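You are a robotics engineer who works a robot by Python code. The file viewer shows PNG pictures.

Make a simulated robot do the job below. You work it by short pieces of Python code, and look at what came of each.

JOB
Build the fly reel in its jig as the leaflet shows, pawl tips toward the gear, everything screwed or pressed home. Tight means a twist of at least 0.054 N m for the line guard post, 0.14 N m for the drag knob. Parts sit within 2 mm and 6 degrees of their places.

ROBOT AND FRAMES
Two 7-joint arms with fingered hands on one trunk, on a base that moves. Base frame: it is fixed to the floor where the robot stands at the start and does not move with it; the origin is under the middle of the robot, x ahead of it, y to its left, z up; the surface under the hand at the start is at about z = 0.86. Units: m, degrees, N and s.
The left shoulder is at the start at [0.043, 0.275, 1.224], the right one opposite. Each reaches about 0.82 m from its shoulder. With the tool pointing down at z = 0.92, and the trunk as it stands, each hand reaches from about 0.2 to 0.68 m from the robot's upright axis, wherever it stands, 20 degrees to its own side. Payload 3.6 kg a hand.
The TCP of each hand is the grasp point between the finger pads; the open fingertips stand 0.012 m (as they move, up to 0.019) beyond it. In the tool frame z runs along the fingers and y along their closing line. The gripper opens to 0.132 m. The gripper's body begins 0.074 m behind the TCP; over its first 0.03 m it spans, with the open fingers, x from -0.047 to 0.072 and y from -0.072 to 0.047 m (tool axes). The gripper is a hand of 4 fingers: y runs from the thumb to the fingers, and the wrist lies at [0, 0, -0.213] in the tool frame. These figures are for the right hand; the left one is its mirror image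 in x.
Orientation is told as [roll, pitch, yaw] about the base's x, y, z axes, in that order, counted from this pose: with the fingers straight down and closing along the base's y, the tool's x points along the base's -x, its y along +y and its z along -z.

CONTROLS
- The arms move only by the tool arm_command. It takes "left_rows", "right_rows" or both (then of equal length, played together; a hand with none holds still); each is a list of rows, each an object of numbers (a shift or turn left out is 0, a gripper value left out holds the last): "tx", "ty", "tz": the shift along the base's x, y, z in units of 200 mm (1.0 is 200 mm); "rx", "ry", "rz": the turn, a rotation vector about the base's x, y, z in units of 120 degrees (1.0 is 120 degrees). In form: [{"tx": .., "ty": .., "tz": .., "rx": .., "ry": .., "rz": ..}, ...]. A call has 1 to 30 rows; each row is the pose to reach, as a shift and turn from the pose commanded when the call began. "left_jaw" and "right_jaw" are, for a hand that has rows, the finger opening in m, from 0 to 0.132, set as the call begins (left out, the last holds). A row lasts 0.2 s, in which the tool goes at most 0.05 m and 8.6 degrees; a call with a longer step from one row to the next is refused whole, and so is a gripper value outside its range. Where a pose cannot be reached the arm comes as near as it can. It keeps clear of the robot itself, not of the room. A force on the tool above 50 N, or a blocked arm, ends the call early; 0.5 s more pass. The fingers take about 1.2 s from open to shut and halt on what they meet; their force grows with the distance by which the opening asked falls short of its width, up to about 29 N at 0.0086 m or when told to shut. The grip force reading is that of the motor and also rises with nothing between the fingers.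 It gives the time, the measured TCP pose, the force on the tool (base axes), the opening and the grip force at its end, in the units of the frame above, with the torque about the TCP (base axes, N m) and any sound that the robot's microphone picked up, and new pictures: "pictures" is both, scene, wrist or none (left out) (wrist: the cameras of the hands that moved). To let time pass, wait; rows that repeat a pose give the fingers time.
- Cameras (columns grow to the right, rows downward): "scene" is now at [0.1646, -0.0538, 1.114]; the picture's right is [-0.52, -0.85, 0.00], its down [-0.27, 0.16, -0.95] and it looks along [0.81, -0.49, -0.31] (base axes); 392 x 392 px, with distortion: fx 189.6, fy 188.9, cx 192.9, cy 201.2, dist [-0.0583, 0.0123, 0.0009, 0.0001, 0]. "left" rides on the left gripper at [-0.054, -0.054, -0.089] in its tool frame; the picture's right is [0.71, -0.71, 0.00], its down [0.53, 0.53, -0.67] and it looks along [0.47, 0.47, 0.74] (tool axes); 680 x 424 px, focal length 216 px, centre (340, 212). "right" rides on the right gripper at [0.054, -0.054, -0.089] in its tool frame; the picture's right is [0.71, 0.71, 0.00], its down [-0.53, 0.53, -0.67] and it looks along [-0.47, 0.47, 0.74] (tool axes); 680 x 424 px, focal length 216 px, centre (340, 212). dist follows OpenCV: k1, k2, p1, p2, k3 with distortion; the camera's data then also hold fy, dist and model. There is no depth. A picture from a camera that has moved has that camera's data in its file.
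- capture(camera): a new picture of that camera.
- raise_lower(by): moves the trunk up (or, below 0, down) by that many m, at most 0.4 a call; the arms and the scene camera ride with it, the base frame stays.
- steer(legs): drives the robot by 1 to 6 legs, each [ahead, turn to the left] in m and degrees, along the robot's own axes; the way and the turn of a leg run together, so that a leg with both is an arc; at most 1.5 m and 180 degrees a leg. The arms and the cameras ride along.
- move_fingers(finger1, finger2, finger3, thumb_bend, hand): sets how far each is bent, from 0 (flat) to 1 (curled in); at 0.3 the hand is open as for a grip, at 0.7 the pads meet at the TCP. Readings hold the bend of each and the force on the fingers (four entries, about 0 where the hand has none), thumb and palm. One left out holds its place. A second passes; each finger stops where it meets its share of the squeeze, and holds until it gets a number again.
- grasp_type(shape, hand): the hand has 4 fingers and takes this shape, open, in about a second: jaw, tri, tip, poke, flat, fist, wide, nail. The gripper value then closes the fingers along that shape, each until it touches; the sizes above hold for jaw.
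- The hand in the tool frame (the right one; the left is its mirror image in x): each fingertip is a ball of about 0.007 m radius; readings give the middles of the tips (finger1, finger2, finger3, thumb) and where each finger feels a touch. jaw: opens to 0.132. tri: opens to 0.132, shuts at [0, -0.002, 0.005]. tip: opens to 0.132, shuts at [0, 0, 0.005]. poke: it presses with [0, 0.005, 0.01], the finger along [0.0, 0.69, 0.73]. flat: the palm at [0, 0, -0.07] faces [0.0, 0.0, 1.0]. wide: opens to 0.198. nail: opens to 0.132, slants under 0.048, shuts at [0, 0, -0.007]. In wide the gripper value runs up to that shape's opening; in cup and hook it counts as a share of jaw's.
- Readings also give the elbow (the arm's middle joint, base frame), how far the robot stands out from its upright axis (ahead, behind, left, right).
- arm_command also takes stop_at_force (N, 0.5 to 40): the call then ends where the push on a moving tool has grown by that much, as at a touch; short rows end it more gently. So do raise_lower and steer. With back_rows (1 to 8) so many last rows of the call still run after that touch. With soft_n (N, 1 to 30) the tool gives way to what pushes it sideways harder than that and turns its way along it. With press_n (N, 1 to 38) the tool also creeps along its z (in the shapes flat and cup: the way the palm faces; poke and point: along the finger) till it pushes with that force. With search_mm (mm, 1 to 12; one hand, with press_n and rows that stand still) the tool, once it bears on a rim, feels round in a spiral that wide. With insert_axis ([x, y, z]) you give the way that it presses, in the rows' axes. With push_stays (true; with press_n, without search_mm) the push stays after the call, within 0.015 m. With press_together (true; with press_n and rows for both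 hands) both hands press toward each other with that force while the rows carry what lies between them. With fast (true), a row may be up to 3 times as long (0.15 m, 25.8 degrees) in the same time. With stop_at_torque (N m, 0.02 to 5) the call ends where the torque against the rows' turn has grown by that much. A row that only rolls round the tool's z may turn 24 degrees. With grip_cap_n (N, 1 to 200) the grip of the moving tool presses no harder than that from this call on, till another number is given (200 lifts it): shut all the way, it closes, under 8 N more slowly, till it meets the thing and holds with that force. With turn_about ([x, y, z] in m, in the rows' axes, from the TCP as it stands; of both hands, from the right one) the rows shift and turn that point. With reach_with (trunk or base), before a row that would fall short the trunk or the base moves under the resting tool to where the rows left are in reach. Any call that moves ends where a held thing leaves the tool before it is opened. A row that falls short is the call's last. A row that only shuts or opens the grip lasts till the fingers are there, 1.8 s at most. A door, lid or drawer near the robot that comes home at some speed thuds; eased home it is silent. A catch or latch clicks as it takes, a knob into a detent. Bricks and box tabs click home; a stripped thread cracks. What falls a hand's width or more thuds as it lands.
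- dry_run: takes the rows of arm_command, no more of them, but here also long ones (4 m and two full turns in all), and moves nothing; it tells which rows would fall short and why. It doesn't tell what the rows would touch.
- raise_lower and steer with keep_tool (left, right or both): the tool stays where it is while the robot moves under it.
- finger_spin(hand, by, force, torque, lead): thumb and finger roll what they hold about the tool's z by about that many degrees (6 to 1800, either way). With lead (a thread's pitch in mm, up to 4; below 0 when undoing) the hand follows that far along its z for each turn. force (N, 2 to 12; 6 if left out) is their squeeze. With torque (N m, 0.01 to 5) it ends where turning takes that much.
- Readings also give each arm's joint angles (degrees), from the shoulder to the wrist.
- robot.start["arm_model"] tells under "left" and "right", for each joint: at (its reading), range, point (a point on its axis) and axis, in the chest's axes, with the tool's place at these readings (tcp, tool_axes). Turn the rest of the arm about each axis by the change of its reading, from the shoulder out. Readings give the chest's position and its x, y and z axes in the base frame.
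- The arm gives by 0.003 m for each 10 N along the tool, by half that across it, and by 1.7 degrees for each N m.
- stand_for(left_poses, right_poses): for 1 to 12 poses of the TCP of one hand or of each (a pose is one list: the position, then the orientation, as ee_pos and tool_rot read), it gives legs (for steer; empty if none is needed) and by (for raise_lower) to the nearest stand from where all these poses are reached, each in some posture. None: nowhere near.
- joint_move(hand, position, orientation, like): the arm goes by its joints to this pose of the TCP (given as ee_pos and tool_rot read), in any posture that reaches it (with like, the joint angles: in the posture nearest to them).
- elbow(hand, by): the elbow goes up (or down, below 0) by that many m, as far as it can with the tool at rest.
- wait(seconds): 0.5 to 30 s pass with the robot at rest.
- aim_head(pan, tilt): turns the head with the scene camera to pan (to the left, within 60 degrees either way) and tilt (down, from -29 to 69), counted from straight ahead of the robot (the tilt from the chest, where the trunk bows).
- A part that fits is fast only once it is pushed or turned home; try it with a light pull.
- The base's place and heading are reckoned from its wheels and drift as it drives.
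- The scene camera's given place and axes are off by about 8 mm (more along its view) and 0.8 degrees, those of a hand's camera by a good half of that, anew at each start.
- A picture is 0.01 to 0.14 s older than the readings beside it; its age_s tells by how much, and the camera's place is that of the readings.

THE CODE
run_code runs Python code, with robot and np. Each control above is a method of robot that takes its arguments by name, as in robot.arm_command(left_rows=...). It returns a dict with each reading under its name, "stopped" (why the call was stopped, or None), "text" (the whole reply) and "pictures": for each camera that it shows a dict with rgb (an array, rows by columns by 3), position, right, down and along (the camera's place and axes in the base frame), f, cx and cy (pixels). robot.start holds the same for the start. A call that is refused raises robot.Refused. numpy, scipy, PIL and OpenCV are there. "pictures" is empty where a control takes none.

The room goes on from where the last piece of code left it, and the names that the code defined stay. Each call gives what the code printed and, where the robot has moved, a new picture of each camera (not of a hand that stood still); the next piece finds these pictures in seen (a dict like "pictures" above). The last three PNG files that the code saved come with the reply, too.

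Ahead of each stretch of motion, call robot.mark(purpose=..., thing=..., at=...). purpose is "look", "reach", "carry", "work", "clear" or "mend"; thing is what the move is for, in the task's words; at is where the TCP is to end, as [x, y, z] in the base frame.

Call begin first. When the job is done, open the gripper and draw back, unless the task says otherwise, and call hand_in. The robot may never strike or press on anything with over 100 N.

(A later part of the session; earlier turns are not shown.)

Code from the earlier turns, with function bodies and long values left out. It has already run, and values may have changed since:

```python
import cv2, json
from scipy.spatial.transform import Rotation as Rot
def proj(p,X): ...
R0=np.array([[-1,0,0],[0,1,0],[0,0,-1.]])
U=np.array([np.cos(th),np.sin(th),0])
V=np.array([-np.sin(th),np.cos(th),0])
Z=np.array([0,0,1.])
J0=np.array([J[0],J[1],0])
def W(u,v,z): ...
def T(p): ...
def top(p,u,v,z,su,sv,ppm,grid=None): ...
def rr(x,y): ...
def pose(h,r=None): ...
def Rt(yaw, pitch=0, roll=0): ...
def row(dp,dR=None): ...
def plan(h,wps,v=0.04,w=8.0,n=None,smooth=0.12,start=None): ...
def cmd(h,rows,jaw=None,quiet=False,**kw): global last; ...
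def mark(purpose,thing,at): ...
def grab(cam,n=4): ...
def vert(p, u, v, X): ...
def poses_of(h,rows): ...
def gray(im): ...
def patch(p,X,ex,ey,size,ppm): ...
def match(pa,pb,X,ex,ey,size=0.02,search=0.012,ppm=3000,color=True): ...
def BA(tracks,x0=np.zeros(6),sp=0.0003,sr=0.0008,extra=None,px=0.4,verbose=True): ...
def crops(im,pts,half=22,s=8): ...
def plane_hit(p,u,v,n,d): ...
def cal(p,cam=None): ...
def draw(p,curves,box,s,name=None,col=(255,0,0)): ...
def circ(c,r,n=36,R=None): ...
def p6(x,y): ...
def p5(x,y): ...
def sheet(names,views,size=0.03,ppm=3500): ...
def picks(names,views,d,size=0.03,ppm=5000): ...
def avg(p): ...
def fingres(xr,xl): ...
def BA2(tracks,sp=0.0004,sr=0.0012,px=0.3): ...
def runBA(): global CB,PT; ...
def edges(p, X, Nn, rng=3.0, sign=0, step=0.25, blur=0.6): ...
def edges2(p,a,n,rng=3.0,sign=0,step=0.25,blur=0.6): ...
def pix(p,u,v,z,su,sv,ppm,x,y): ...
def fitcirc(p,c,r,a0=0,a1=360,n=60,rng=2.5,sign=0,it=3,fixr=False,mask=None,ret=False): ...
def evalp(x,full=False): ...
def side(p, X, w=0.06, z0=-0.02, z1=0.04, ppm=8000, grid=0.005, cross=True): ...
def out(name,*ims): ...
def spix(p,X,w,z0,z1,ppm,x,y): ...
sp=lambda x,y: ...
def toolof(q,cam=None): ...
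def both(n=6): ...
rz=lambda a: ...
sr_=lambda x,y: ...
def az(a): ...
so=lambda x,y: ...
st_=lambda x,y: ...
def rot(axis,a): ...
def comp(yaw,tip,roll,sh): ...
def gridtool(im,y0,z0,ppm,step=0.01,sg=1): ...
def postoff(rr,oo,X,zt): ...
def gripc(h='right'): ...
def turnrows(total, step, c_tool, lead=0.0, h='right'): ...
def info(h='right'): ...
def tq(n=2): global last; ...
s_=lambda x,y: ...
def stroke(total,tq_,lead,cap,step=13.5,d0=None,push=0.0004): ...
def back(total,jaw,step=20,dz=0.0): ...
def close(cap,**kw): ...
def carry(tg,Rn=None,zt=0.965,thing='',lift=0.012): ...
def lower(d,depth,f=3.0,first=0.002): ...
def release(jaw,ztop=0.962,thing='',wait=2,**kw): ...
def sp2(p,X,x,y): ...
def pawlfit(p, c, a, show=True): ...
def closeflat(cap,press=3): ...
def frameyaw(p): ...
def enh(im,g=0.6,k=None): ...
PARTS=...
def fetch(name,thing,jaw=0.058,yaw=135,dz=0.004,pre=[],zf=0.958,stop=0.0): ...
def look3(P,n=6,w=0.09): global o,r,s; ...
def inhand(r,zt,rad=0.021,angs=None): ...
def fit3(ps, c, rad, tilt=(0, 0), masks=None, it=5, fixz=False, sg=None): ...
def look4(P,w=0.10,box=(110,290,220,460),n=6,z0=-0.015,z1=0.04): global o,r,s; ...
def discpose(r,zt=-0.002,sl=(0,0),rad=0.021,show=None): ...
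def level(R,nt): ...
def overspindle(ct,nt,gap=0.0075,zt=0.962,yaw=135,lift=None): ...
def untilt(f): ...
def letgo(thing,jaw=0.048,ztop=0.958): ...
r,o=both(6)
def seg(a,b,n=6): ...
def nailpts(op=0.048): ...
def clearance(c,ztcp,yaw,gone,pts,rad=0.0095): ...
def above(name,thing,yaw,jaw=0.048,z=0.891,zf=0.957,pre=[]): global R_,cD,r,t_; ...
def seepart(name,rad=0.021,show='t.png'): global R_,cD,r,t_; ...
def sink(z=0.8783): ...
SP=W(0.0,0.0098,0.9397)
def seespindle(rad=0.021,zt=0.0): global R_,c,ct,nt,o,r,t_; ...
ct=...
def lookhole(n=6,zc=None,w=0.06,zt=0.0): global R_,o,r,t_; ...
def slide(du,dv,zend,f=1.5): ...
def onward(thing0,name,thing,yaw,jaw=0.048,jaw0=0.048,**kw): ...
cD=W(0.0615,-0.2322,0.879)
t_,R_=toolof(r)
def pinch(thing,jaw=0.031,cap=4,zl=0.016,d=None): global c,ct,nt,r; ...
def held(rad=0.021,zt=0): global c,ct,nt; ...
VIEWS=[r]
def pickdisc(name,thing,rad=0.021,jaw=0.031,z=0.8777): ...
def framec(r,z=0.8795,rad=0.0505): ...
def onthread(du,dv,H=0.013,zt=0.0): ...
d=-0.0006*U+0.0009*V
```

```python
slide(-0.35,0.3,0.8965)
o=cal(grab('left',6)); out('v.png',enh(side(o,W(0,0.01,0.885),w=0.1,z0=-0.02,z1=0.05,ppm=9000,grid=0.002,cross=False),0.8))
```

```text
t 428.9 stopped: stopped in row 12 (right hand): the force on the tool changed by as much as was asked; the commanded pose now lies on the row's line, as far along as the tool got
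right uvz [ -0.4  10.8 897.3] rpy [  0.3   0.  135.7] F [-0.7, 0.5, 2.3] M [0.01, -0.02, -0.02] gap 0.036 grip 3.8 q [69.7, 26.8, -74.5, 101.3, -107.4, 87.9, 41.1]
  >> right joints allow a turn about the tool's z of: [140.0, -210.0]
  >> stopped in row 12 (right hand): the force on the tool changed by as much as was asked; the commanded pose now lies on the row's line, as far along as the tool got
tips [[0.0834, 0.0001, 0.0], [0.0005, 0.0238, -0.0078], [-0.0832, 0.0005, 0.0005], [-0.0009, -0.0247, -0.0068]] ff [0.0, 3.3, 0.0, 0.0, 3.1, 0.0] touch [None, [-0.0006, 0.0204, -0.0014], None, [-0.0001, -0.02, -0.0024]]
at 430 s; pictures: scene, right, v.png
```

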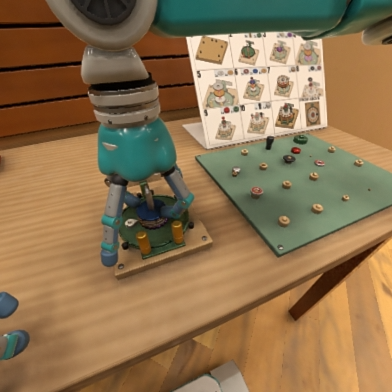

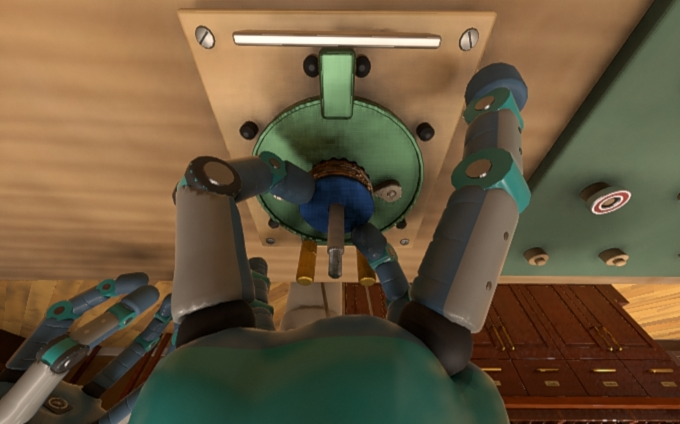

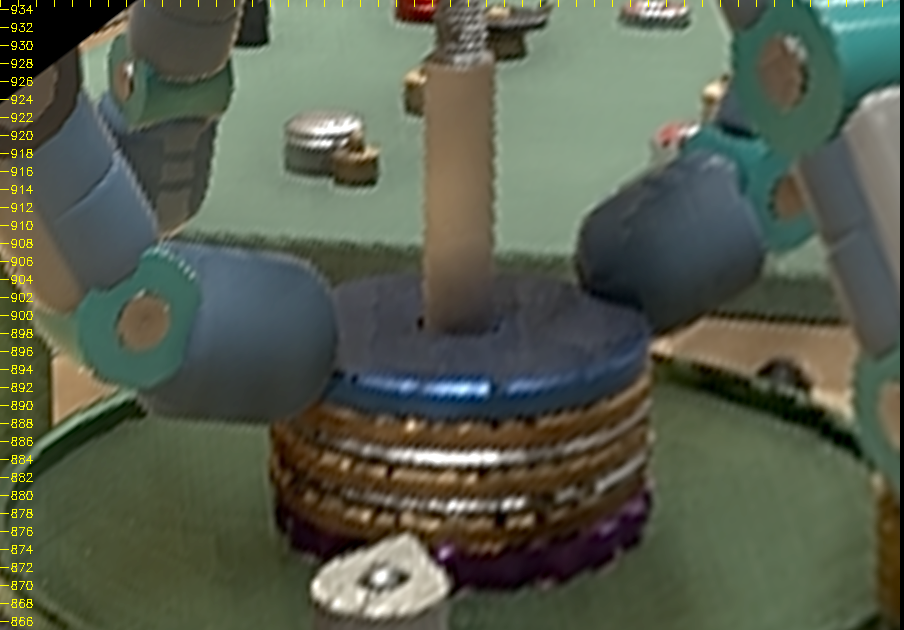

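```python
letgo('blue drag disc',ztop=0.958)
mark('reach','first bearing',W(*PARTS['bearA'])+0.004*Z)
last=robot.grasp_type(shape='jaw',hand='right')
above('bearA','first bearing',135,jaw=0.034,z=0.900,zf=0.96)
mark('reach','first bearing',W(*PARTS['bearA'])+0.004*Z)
def seeround(P,rad,show='t.png',angs=None,half=40,sign=0):
    global r,cD,t_,R_
    r=cal(grab('right',6)); t_,R_=toolof(r)
    cD,r_,e_=fitcirc(r,P,rad,a0=np.arange(0,360,5.) if angs is None else angs,sign=sign,rng=3,it=5)
    print('part',T(cD)*1000,'r',round(r_*1000,2),'res',round(e_,2),'tool',T(t_)*1000,'d',T(J0+(cD-t_))*1000)
    uv=proj(r,cD)[0].astype(int); box=np.array([uv[0]-half,uv[1]-half,uv[0]+half,uv[1]+half]); out(show,enh(draw(r,[circ(cD,r_,48),[cD]],box,400//half),0.8))
seeround(W(*PARTS['bearA']),0.0095,sign=-1)
o=cal(grab('left',6)); out('v.png',enh(side(o,W(0,0.01,0.885),w=0.1,z0=-0.02,z1=0.03,ppm=9000,grid=0.002,cross=False),0.8))
```

```text
t 431.9 stopped: None
right uvz [ -2.    8.9 958.7] rpy [  0.3   0.  135.7] F [0.0, -1.0, 0.4] M [-0.01, 0.01, -0.05] gap 0.049 grip 0.1 q [74.7, 29.1, -69.7, 105.0, -101.0, 92.9, 43.0]
  >> right joints allow a turn about the tool's z of: [130.0, -210.0]
tips [[0.0957, 0.0001, -0.0097], [0.0003, 0.0306, -0.0061], [-0.091, 0.0003, -0.0059], [0.0002, -0.0305, -0.0054]] ff [0.0, 0.0, 0.0, 0.0, 0.1, 0.0] touch None
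t 434.9 stopped: None
right uvz [  -2.8 -162.8  899.4] rpy [ -0.2   0.4 134.6] F [0.5, -1.0, -0.2] M [0.01, 0.01, 0.05] gap 0.0368 grip 4.1 q [59.3, 56.9, -70.0, 118.6, -106.9, 83.5, 28.6]
  >> right joints allow a turn about the tool's z of: [160.0, -200.0]
tips [[0.0221, -0.0003, 0.005], [0.0009, 0.0218, 0.0042], [-0.0221, 0.0, 0.0048], [0.0002, -0.0254, 0.0049]] ff [0.0, 0.0, 0.1, 0.0, 0.0, 0.1] touch None
part [  -5.545  -164.8746  881.9   ] r 9.87 res 0.11 tool [  -2.8215 -163.0885  898.6377] d [ -2.7235  -1.7861 -16.7377]
at 435 s; pictures: scene, right, t.png, v.png
```

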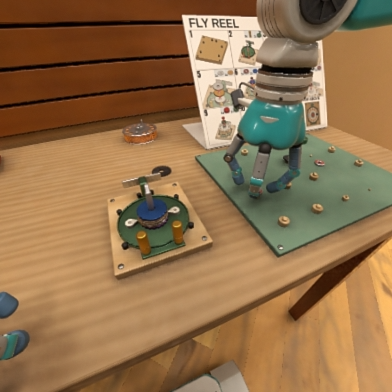

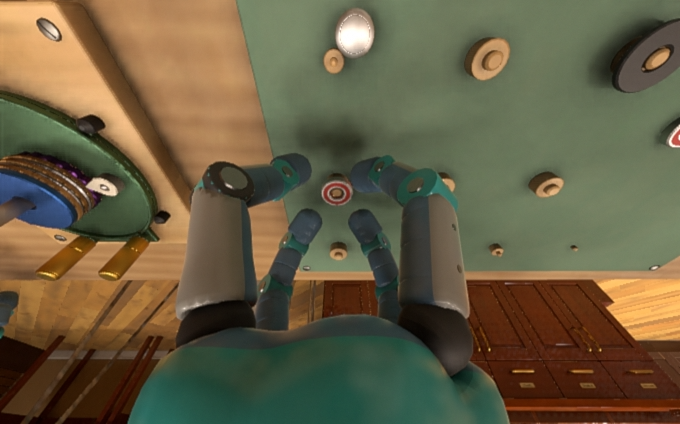

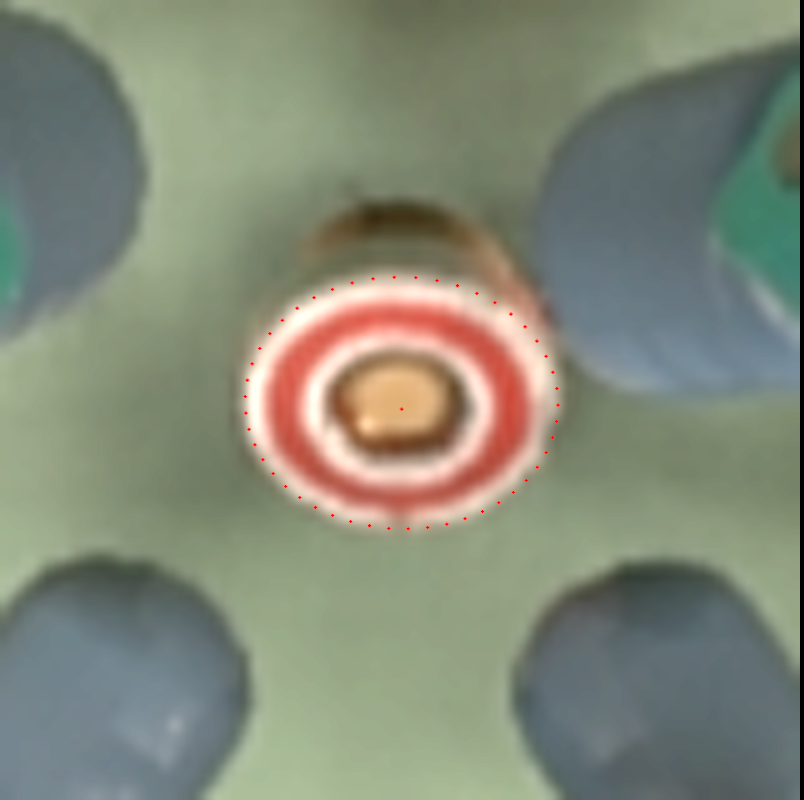

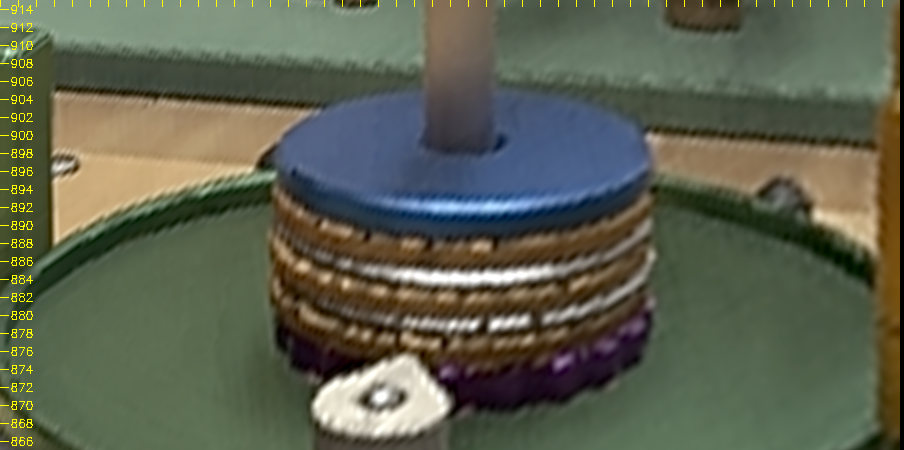

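```python
VIEWS.append(r)
sink(0.8858); seeround(W(*PARTS['bearA']),0.0097,sign=-1)
zz=(t_[2]+pose('right')[0][2])/2; d=(cD-t_)*[0.8,0.8,0]+(0.8857-zz)*0.8*Z; print(zz,d)
cmd('right',[row(d if np.linalg.norm(d)>0.0007 else 0*Z)]*3,jaw=0.014,grip_cap_n=5); info()
r=cal(grab('right',6)); out('t.png',enh(cv2.resize(r['rgb'][150:260,275:395],None,fx=7,fy=7,interpolation=cv2.INTER_CUBIC),0.8))
```

```text
t 435.9 stopped: None
right uvz [  -6.  -164.2  883.9] rpy [ -0.2   0.4 134.6] F [-0.1, 0.3, 0.1] M [0.01, 0.01, 0.0] gap 0.0343 grip 0.0 q [57.9, 56.6, -70.9, 118.2, -108.8, 82.3, 28.4]
  >> right joints allow a turn about the tool's z of: [160.0, -200.0]
tips [[0.0242, 0.0005, 0.0041], [-0.001, 0.0238, 0.005], [-0.0245, -0.0002, 0.0054], [0.0005, -0.0241, 0.0052]] ff [0.1, 0.1, 0.0, 0.1, 0.1, 0.1] touch None
part [  -5.4342 -165.1182  881.9   ] r 9.9 res 0.08 tool [  -6.2255 -165.1909  884.4504] d [ 0.7913  0.0727 -2.5504]
0.8841752182225006 [ 0.0006 -0.0001  0.0012]
t 437.0 stopped: None
right uvz [  -6.  -163.9  886.4] rpy [ -0.2   0.4 134.6] F [-0.2, 1.1, -0.9] M [-0.02, 0.0, 0.0] gap 0.0202 grip 5.0 q [58.0, 56.6, -70.8, 118.2, -108.6, 82.4, 28.4]
  >> right joints allow a turn about the tool's z of: [160.0, -200.0]
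tips [[0.013, 0.0001, 0.0042], [0.0003, 0.0138, 0.0036], [-0.0144, -0.0007, 0.0048], [0.0006, -0.0158, 0.0048]] ff [2.2, 2.1, 3.1, 0.0, 2.6, 0.0] touch [[0.0103, -0.0005, 0.0043], [0.0012, 0.0082, 0.0042], [-0.0104, 0.0006, 0.0038], [-0.0009, -0.0095, 0.0039]]
at 437 s; pictures: scene, right, t.png
```

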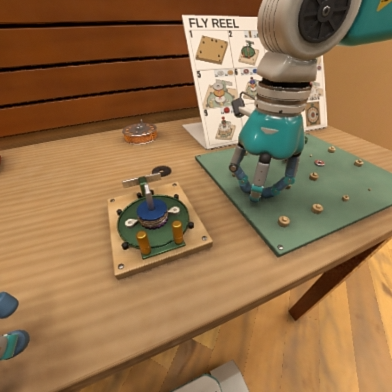

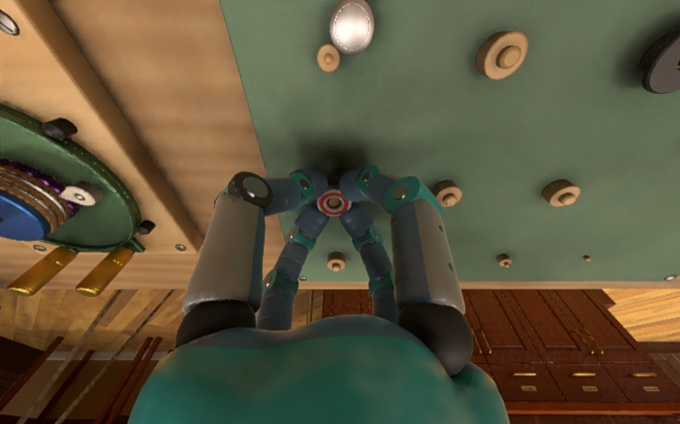

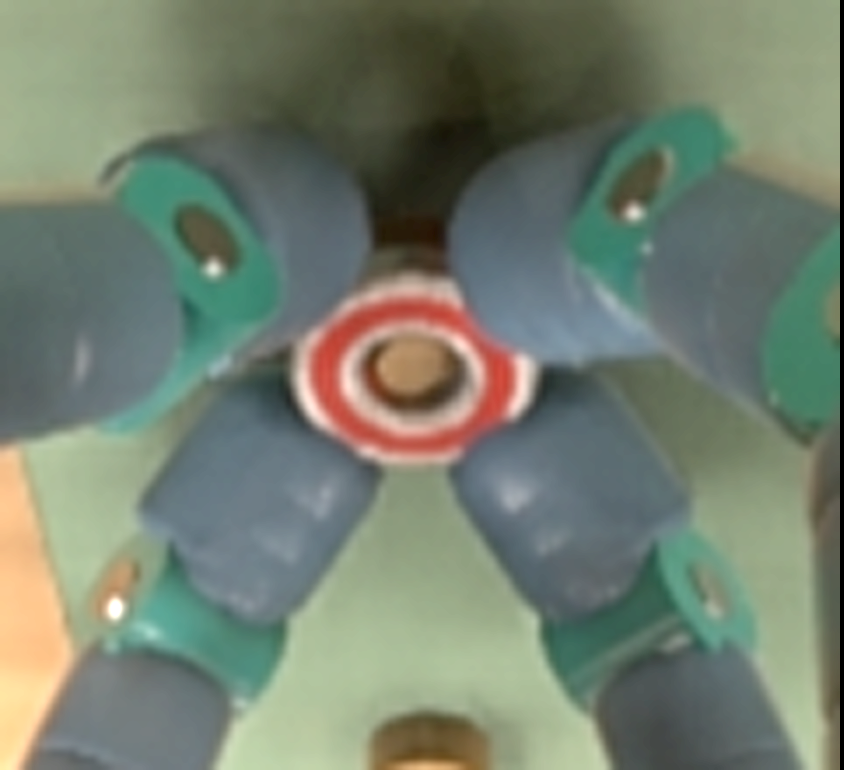

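```python
mark('carry','first bearing',[SP[0],SP[1],0.914])
cmd('right',[row(z*Z) for z in (0.002,0.005,0.011,0.018)]); info()
def ringpose(r,zt=0.0042,rad=0.0082):
    t_,R_=toolof(r); c0=t_+R_@np.array([0,0,zt])
    c_,r_,e_=fitcirc(r,c0,rad,a0=np.r_[-25:26:5,65:116:5,155:206:5,250:291:5],sign=1,rng=2.5,it=5)
    ct=R_.T@(c_-t_); print('ring',T(c_)*1000,'in tool',ct*1000,'r',round(r_*1000,2),'res',round(e_,2)); return c_,ct,r_
r=cal(grab('right',6)); c,ct,r_=ringpose(r)
ff=np.array(last['right_finger forces'])[[0,1,2,4]]
if last['stopped'] is None and ff.min()>1.5:
    overspindle(ct*[1,1,0]+[0,0,0.0092],np.array([0,0,-1.]),gap=0.0035,zt=0.966)
    r,o=both(6); t_,R_=toolof(r); c,ct,r_=ringpose(r); cf=framec(r)
    out('t.png',enh(side(o,SP,w=0.06,z0=-0.022,z1=0.016,ppm=13000,grid=0.002),0.8),enh(top(r,0.0,0.01,c[2],0.025,0.025,24000,0.002),0.7))
```

```text
t 438.4 stopped: None
right uvz [  -6.1 -164.9  904.6] rpy [ -0.2   0.3 134.5] F [-0.1, -0.5, -0.2] M [-0.03, -0.01, 0.0] gap 0.0201 grip 3.8 q [59.5, 57.6, -69.4, 119.6, -106.4, 84.0, 28.9]
  >> right joints allow a turn about the tool's z of: [150.0, -200.0]
tips [[0.0145, 0.0007, 0.0044], [0.0003, 0.0138, 0.0036], [-0.0136, -0.0001, 0.0045], [0.0006, -0.0158, 0.0048]] ff [1.5, 1.1, 2.1, 0.0, 1.5, 0.1] touch [[0.011, 0.0002, 0.0044], [0.0, 0.0102, 0.0045], [-0.0089, 0.0007, 0.0038], [-0.001, -0.01, 0.0032]]
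ring [  -7.0187 -166.3703  900.6949] in tool [0.512  1.5762 4.1974] r 8.39 res 0.09
at 438 s; pictures: scene, right
```

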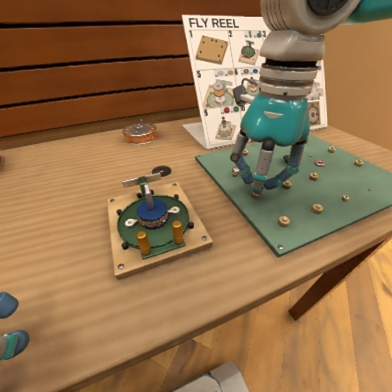

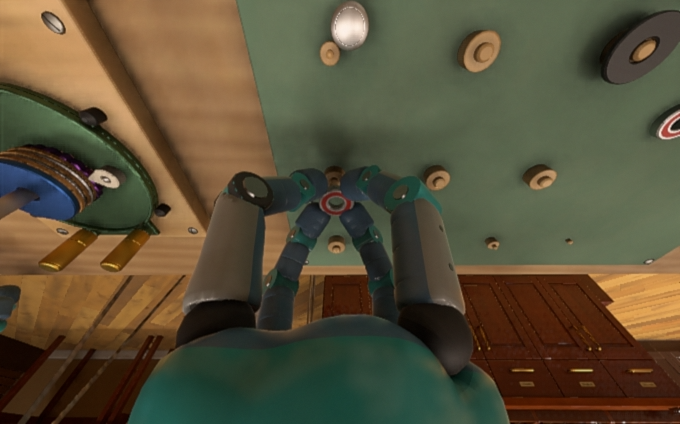

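```python
def overspindle(ct,nt,gap=0.0075,zt=0.962,yaw=135,lift=None,**kw):
    Rn=level(Rt(yaw),nt); tg=SP+gap*Z-Rn@ct
    p0,Ra=pose('right'); dirn=(tg-p0)*[1,1,0]; L=np.linalg.norm(dirn); dirn/=L
    b=p0+0.012*dirn; b[2]=0.938; c=tg-0.07*dirn; c[2]=zt; d=tg.copy(); d[2]=zt-0.003
    wps=([(p0+lift*Z,None,0.006)] if lift else [])+[(b,None,0.018),(c,Rn),(d,None,0.022),(tg,None,0.005)]
    rows=plan('right',wps,v=0.04); rows+=[rows[-1]]
    cmd('right',rows,**kw); info()
overspindle(np.array([0.0004,0.001,0.009]),np.array([0,0,-1.]),gap=0.004,zt=0.967,grip_cap_n=6)
r,o=both(6); t_,R_=toolof(r); c,ct,r_=ringpose(r); cf=framec(r)
out('t.png',enh(side(o,SP,w=0.06,z0=-0.022,z1=0.016,ppm=13000,grid=0.002),0.8),enh(top(r,0.0,0.01,c[2],0.025,0.025,24000,0.002),0.7))
```

```text
t 441.1 stopped: None
right uvz [  1.5  11.  953.5] rpy [ -0.1  -0.1 135.1] F [-0.4, 0.1, -0.2] M [-0.02, 0.0, 0.0] gap 0.0191 grip 6.1 q [74.1, 28.8, -69.7, 104.5, -101.8, 92.5, 43.1]
  >> right joints allow a turn about the tool's z of: [130.0, -210.0]
tips [[0.0127, -0.001, 0.0037], [0.0003, 0.0138, 0.0036], [-0.0133, -0.0004, 0.0041], [0.0001, -0.0139, 0.0046]] ff [3.5, 2.7, 3.8, 0.0, 3.8, 0.0] touch [[0.0107, 0.0005, 0.0041], [0.0003, 0.0105, 0.0043], [-0.0096, -0.0006, 0.004], [0.0001, -0.0093, 0.0047]]
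ring [ -0.2903   9.462  949.6283] in tool [0.1453 2.1038 4.1943] r 8.54 res 0.04
rim [  1.1873   9.5684 879.5   ] 50.86 0.14
at 441 s; pictures: scene, right, t.png
```

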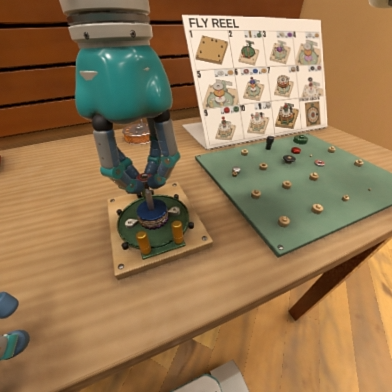

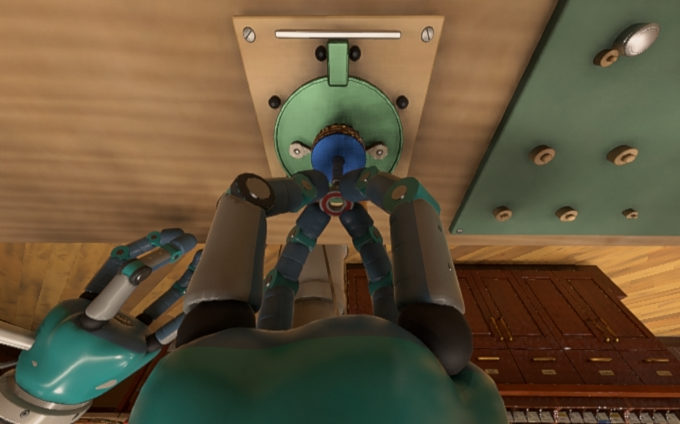

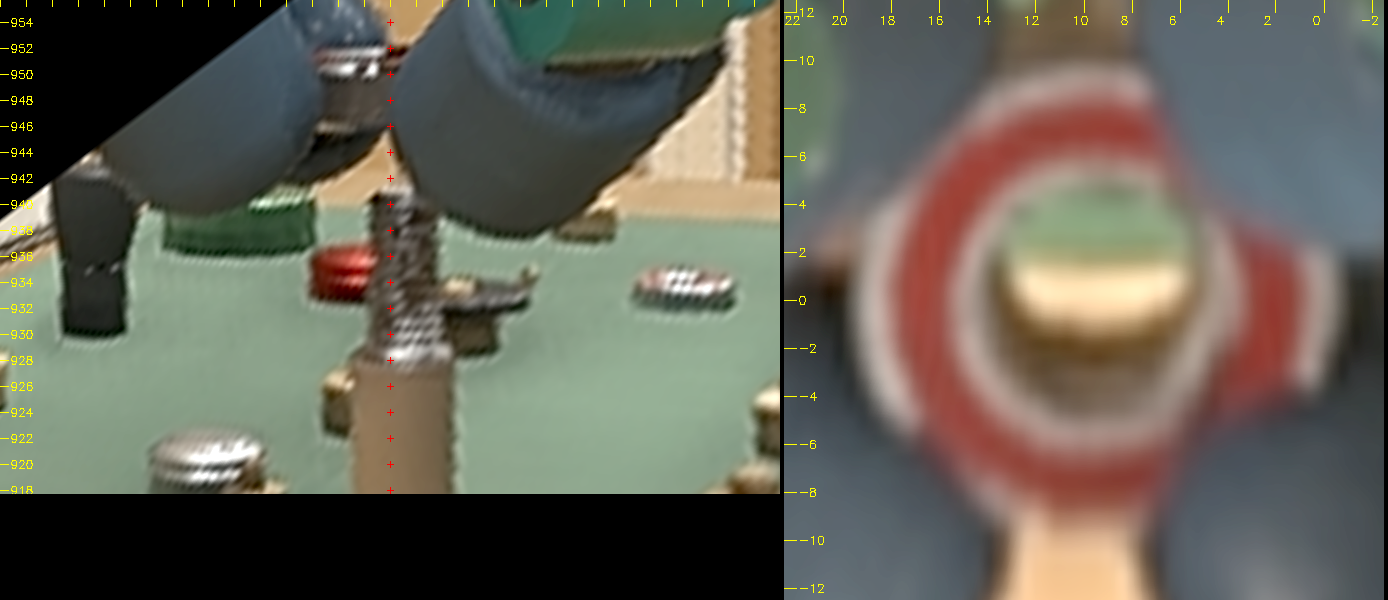

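```python
onthread(-0.7,0.0,0.0148,zt=0.003)
```

```text
t 442.8 stopped: None
right uvz [ -1.5  11.8 937.5] rpy [ -0.1  -0.2 135.1] F [0.3, -0.4, -0.4] M [0.0, -0.01, 0.0] gap 0.0192 grip 6.4 q [72.7, 28.3, -71.1, 104.1, -103.5, 91.2, 43.0]
  >> right joints allow a turn about the tool's z of: [140.0, -210.0]
tips [[0.0127, -0.001, 0.0037], [0.0003, 0.0138, 0.0036], [-0.0141, 0.0001, 0.0041], [0.0001, -0.0139, 0.0046]] ff [3.6, 2.5, 3.7, 0.1, 3.6, 0.1] touch [[0.0104, -0.0004, 0.0041], [0.0002, 0.0098, 0.0035], [-0.0098, 0.0001, 0.004], [0.0003, -0.0097, 0.0038]]
tool [ -1.6192  11.2014 937.0886]
at 443 s; pictures: scene, right, t.png
```

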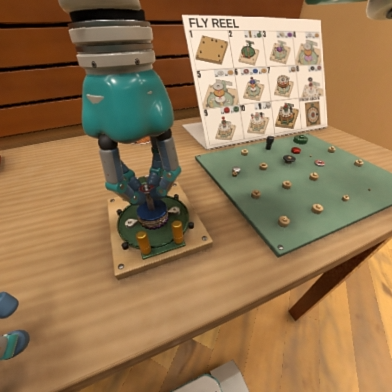

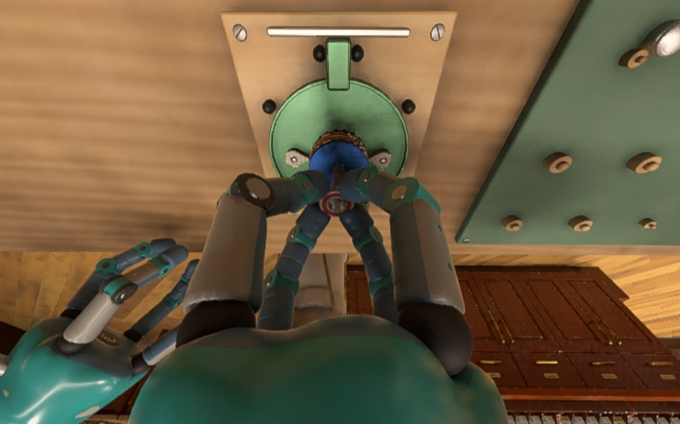

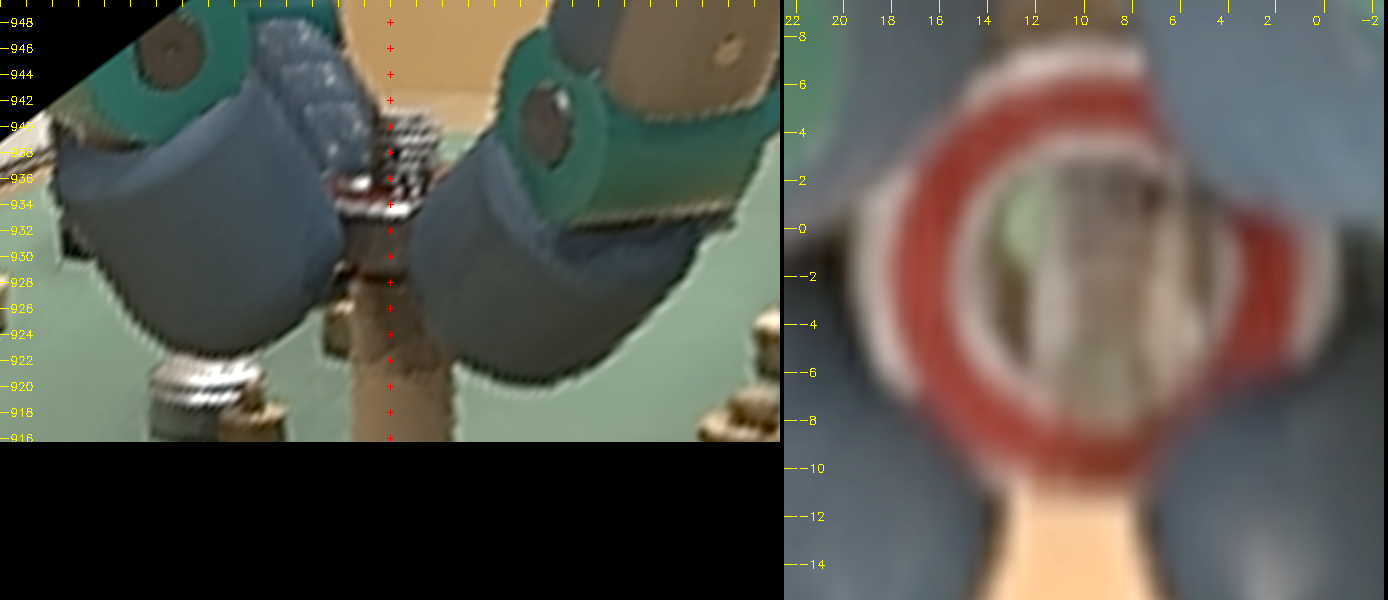

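```python
slide(0.75,-0.3,0.9135,f=2.0)
r,o=both(6); out('v.png',enh(side(o,W(0,0.01,0.885),w=0.1,z0=-0.005,z1=0.06,ppm=9000,grid=0.002,cross=False),0.8))
```

```text
t 445.1 stopped: None
right uvz [ -0.9  10.9 913.6] rpy [ -0.1  -0.1 135.1] F [1.3, 0.4, -0.3] M [0.02, 0.01, -0.01] gap 0.0205 grip 6.6 q [70.9, 27.5, -73.0, 102.5, -106.0, 89.2, 42.0]
  >> right joints allow a turn about the tool's z of: [140.0, -210.0]
tips [[0.0127, -0.001, 0.0037], [0.0003, 0.0138, 0.0036], [-0.013, 0.0001, 0.005], [0.0001, -0.0139, 0.0046]] ff [3.9, 2.4, 4.2, 0.1, 3.6, 0.1] touch [[0.0117, 0.0, 0.0046], [-0.0009, 0.0106, 0.0045], [-0.0094, -0.0004, 0.004], [0.0, -0.0087, 0.0038]]
at 445 s; pictures: scene, right, v.png
```

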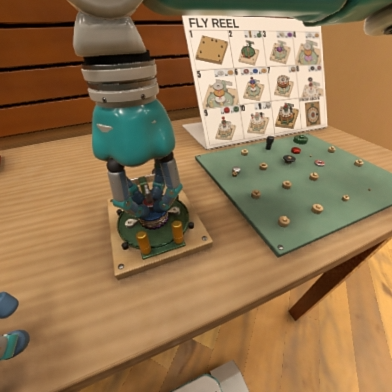

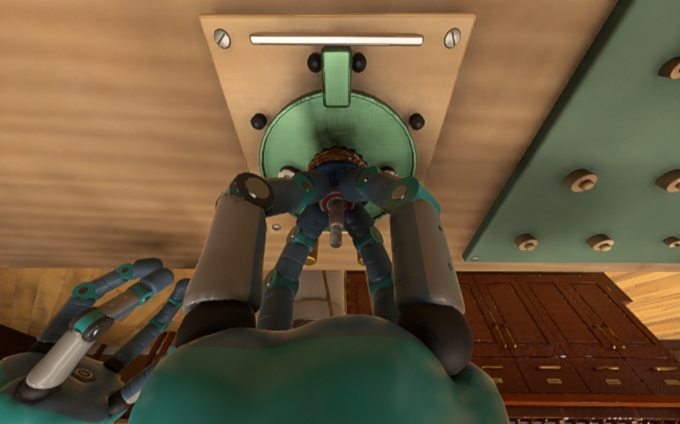

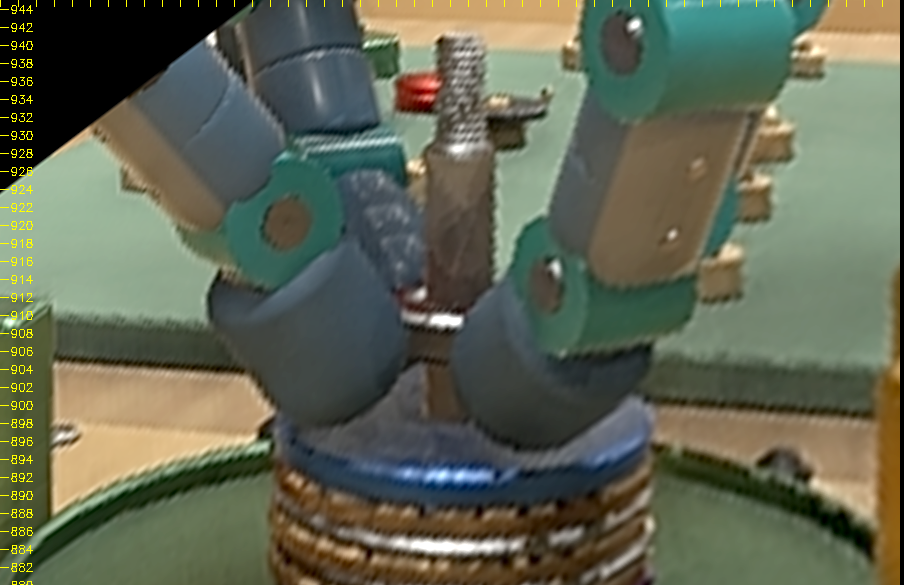

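```python
letgo('first bearing',jaw=0.034,ztop=0.964)
r,o=both(6); s=cal(grab('scene',12))
out('v.png',enh(side(o,W(0,0.01,0.885),w=0.1,z0=-0.02,z1=0.04,ppm=9000,grid=0.002,cross=False),0.8),top(r,0.0,0.01,0.883,0.11,0.11,5000,0.01))
SPL=W(0.312,-0.031,0.875)
out('u.png',side(s,SPL,w=0.14,z0=-0.04,z1=0.06,ppm=6000,grid=0.005,cross=False),top(s,0.312,-0.031,0.885,0.2,0.16,4000,0.01))
print(T(s['position'])*1000, last['text'])
```

```text
t 447.6 stopped: None
right uvz [ -1.   10.5 963.3] rpy [ -0.2  -0.2 135.1] F [-0.3, 0.6, 0.1] M [0.01, 0.05, 0.02] gap 0.0341 grip 0.0 q [74.9, 29.4, -68.9, 105.5, -100.6, 93.2, 43.7]
  >> right joints allow a turn about the tool's z of: [130.0, -210.0]
tips [[0.0226, 0.0004, 0.0045], [-0.0001, 0.023, 0.0051], [-0.0225, -0.0007, 0.0047], [0.0003, -0.0228, 0.005]] ff [0.1, 0.0, 0.1, 0.0, 0.0, 0.1] touch None
[-201.0192   22.2527 1079.7837] time: 447.6
left_ee_pos: [0.429, -0.1819, 0.9047]
left_tool_rot: [-21.1, 22.1, 48.9]
left_contact_force: [0.2, -0.2, 0.3]
left_ft_torque: [-0.02, -0.02, -0.05]
left_finger_gap: 0.036
left_finger_force: 0.1
left_shape: jaw
left_bend: [0.59, 0.59, 0.59, 0.59]
left_finger forces: [0.1, 0.0, 0.0, 0.0, 0.0, 0.0]
left_fingertips: [[-0.0237, 0.0001, 0.0052], [0.0001, 0.0243, 0.0049], [0.024, 0.0011, 0.0048], [-0.0001, -0.0242, 0.0051]]
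left_joint angles: [94.8, 48.5, -125.4, 143.2, -163.7, 39.7, 128.3]
left_elbow: [0.5658, 0.0903, 1.2792]
right_ee_pos: [0.4885, -0.3641, 0.9633]
right_tool_rot: [-0.2, -0.2, 118.2]
right_contact_force: [-0.3, 0.6, 0.1]
right_ft_torque: [0.01, 0.05, 0.02]
right_finger_gap: 0.0341
right_finger_force: 0.0
right_shape: jaw
right_bend: [0.6, 0.6, 0.6, 0.6]
right_finger forces: [0.1, 0.0, 0.1, 0.0, 0.0, 0.1]
right_fingertips: [[0.0226, 0.0004, 0.0045], [-0.0001, 0.023, 0.0051], [-0.0225, -0.0007, 0.0047], [0.0003, -0.0228, 0.005]]
right_joint angles: [74.9, 29.4, -68.9, 105.5, -100.6, 93.2, 43.7]
right_elbow: [0.3712, -0.6277, 1.1682]
right joints allow a turn about the tool's z of: [130.0, -210.0]
trunk travel left (down, up): [-0.488, 0.188]
robot x, y, heading: [0.1388, -0.2057, -16.9]
stands out: [0.487, 0.26, 0.483, 0.389]
chest position: [0.1419, -0.2092, 1.2105]
chest axes: [[0.9567, -0.2908, -0.0129], [0.2908, 0.9568, 0.0], [0.0124, -0.0038, 0.9999]]
head pan, tilt: [-21.9, 42.0]
at 448 s; pictures: scene, right, v.png, u.png
```

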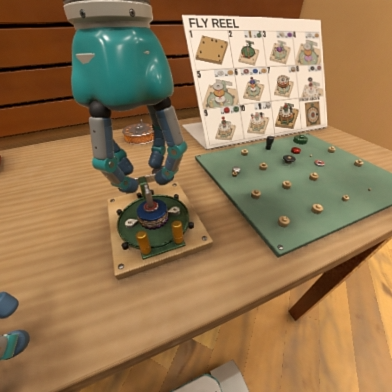

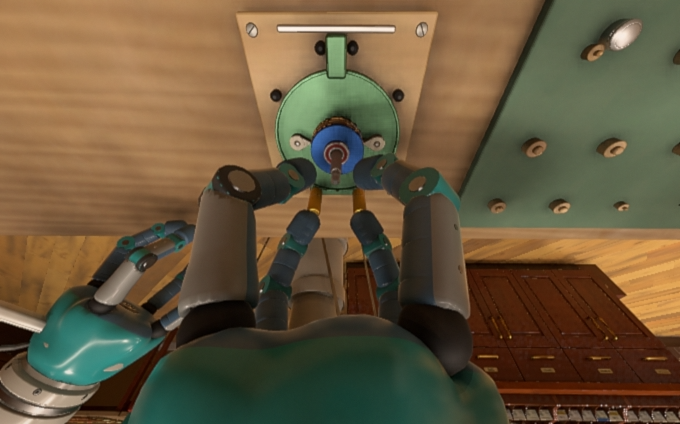

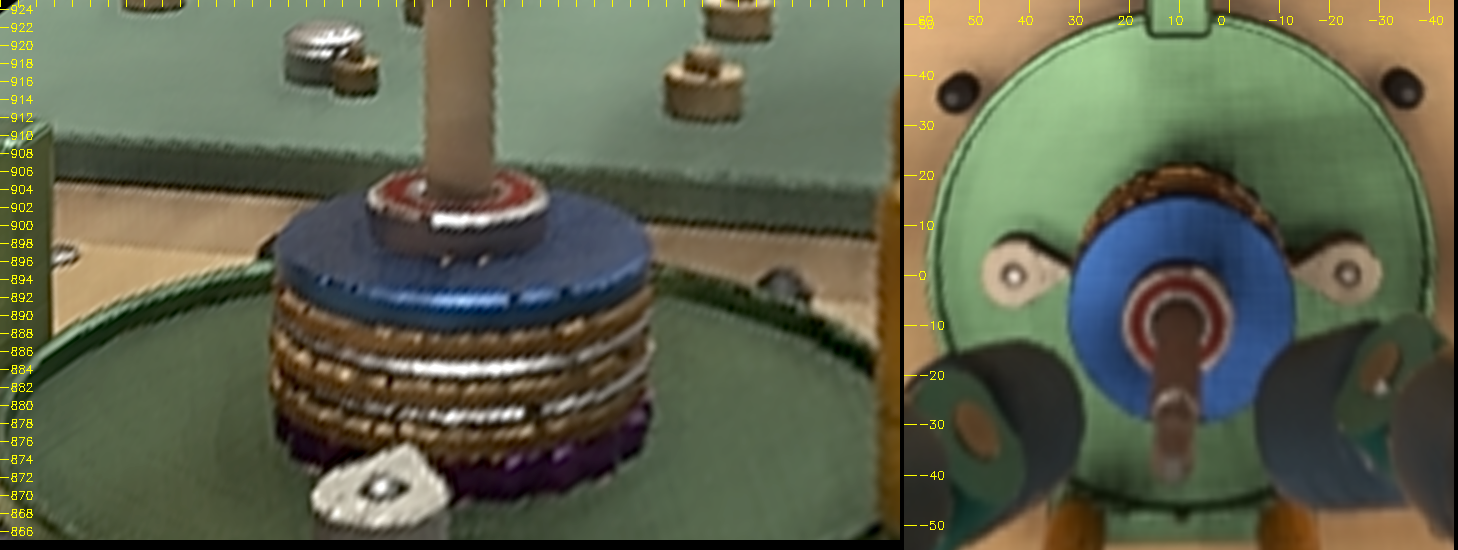

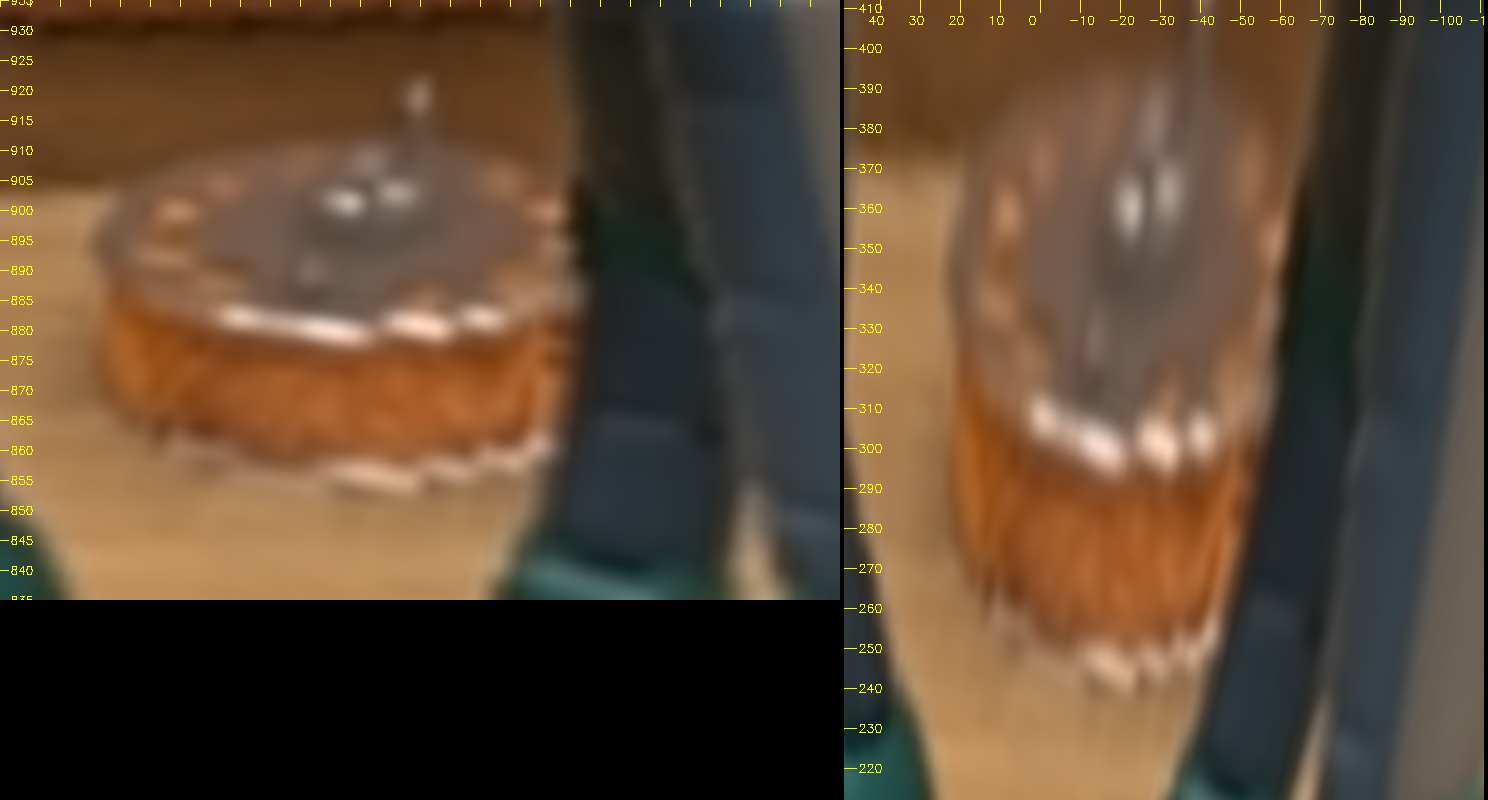

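```python
def P6(p,R): return [float(x) for x in p]+[float(x) for x in Rot.from_matrix(R@R0.T).as_euler('xyz',degrees=True)]
print(P6(*pose('right')))
for u in (0.312,0.33):
    q=robot.stand_for(right_poses=[P6(W(u,-0.028,0.884),Rt(207)),P6(W(u,-0.028,0.93),Rt(207))]); print(q['text'] if isinstance(q,dict) and 'text' in q else q)
q=robot.stand_for(right_poses=[P6(W(0.325,-0.028,0.884),Rt(207)),P6(W(0.325,-0.028,0.93),Rt(207)),P6(W(0,0.01,0.91),Rt(135)),P6(W(0,0.01,0.975),Rt(135))]); print(q)
p0,Ra=pose('right')
print(robot.dry_run(right_rows=[row(W(0.2,-0.03,0.95)-p0,Rt(190)@Ra.T),row(W(0.24,-0.03,0.92)-p0,Rt(207)@Ra.T),row(W(0.28,-0.03,0.9)-p0,Rt(207)@Ra.T),row(W(0.32,-0.03,0.884)-p0,Rt(207)@Ra.T)])['text'])
am=robot.start['arm_model']; print(am['right'])
```

```text
[0.4885, -0.3641, 0.9633, -0.200000000000013, -0.2000000000000003, 118.2]
legs: [[0.15, 0.0], [0.0, 15.0]]
by: 0.0
legs: [[0.0, 26.6], [0.1677, 0.0], [0.0, -11.6]]
by: 0.0
{'stopped': None, 'text': 'legs: [[0.15, 0.0], [0.0, 15.0]]\nby: -0.1', 'legs': [[0.15, 0.0], [0.0, 15.0]], 'by': -0.1, 'pictures': {}}
right hand would fall short: row 2, 3, 4 (row 2: the arm is stretched; short by 0.015 m and 5.0 degrees; no clear posture reaches the last pose from here; it does with the base 0.2 m ahead and 0.0 to the left; with reach_with the robot looks for a place from which the rows are in reach)
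right fingertips at the last pose, as now bent (base frame): [[0.807, -0.492, 0.88], [0.789, -0.518, 0.88], [0.762, -0.5, 0.88], [0.781, -0.473, 0.88]]
{'at': [68.02, 91.27, -47.89, 129.54, -71.86, 95.02, 146.95], 'range': [[-66.0, 170.0], [-23.0, 147.0], [-147.0, 147.0], [2.0, 144.0], [-164.0, 164.0], [-115.0, 115.0], [-172.0, 172.0]], 'point': [[0.019, -0.2145, 0.0015], [0.0376, -0.2788, 0.0135], [0.0614, -0.3677, 0.031], [0.1436, -0.5662, 0.0798], [0.2161, -0.505, 0.0981], [0.3222, -0.3415, 0.1171], [0.3231, -0.3415, 0.0621]], 'axis': [[-0.0002, -0.9553, 0.2956], [-0.3736, -0.2741, -0.8862], [0.2542, -0.949, 0.1863], [-0.3211, 0.0989, 0.9419], [0.5417, 0.8349, 0.097], [-0.8382, 0.5453, -0.0125], [0.0156, 0.0011, -0.9999]], 'slides': [False, False, False, False, False, False, False], 'tcp': [0.3255, -0.3413, -0.0957], 'tool_axes': [[-0.9999, -0.0002, -0.0156], [-0.0002, 1.0, 0.0011], [0.0156, 0.0011, -0.9999]]}
at 448 s; pictures: scene
```

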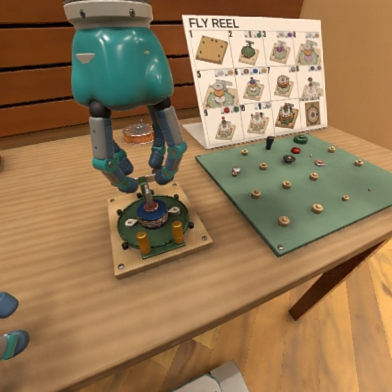

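```python
B=np.array([0.1388,-0.2057,0]); print('axis',T(B))
def turned(p,R,th): return B+rz(-th)@(p-B),rz(-th)@R
def drypath(h,L,th,n=28):
    p0,Ra=pose(h); wps=[]
    for p,R in L: wps.append(turned(p,R,th))
    rows=plan(h,wps,n=n); t=robot.dry_run(**{h+'_rows':rows})['text'].split('\n')[0]; return t[:260]
p0,Ra=pose('right')
for th in (25,30,35):
    print(th,'spool',drypath('right',[(p0,Ra),(W(0.25,-0.03,0.95),Rt(207)),(W(0.325,-0.028,0.94),Rt(207)),(W(0.325,-0.028,0.884),Rt(207))],th))
    print(th,'jig',drypath('right',[(p0,Ra),(W(0,0.01,0.985),Rt(135)),(W(0,0.01,0.905),Rt(135)),(W(0,0.01,0.94),Rt(45)),(W(0,0.01,0.94),Rt(200))],th))
    print(th,'mat',drypath('right',[(p0,Ra),(W(0.03,-0.357,0.871),Rt(180)),(W(0.063,-0.3,0.877),Rt(155)),(W(0.13,-0.407,0.885),Rt(135))],th))
    pl,Rl=pose('left'); print(th,'left',drypath('left',[(B+rz(th*f)@(pl-B),rz(th*f)@Rl) for f in (0.8,0.6,0.4,0.2,0)],th,12))
out('t.png',cv2.resize(r['rgb'][200:424,180:480],None,fx=4,fy=4,interpolation=cv2.INTER_CUBIC))
```

```text
axis [-0.3817  0.0604  0.    ]
25 spool every row is in reach
25 jig every row is in reach
25 mat every row is in reach
25 left every row is in reach
30 spool every row is in reach
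30 jig every row is in reach
30 mat every row is in reach
30 left every row is in reach
35 spool every row is in reach
35 jig every row is in reach
35 mat right hand would fall short: row 9, 10, 11, 12, 13, 14, 15, 16, 17, 18, 19, 20, 21 (row 9: joint 4, 6 at its end (1 is at the shoulder); short by 0.011 m and 1.0 degrees; another posture of the arm reaches the last pose; with reach_with the robot looks for a p
35 left every row is in reach
at 448 s; pictures: scene, t.png
```

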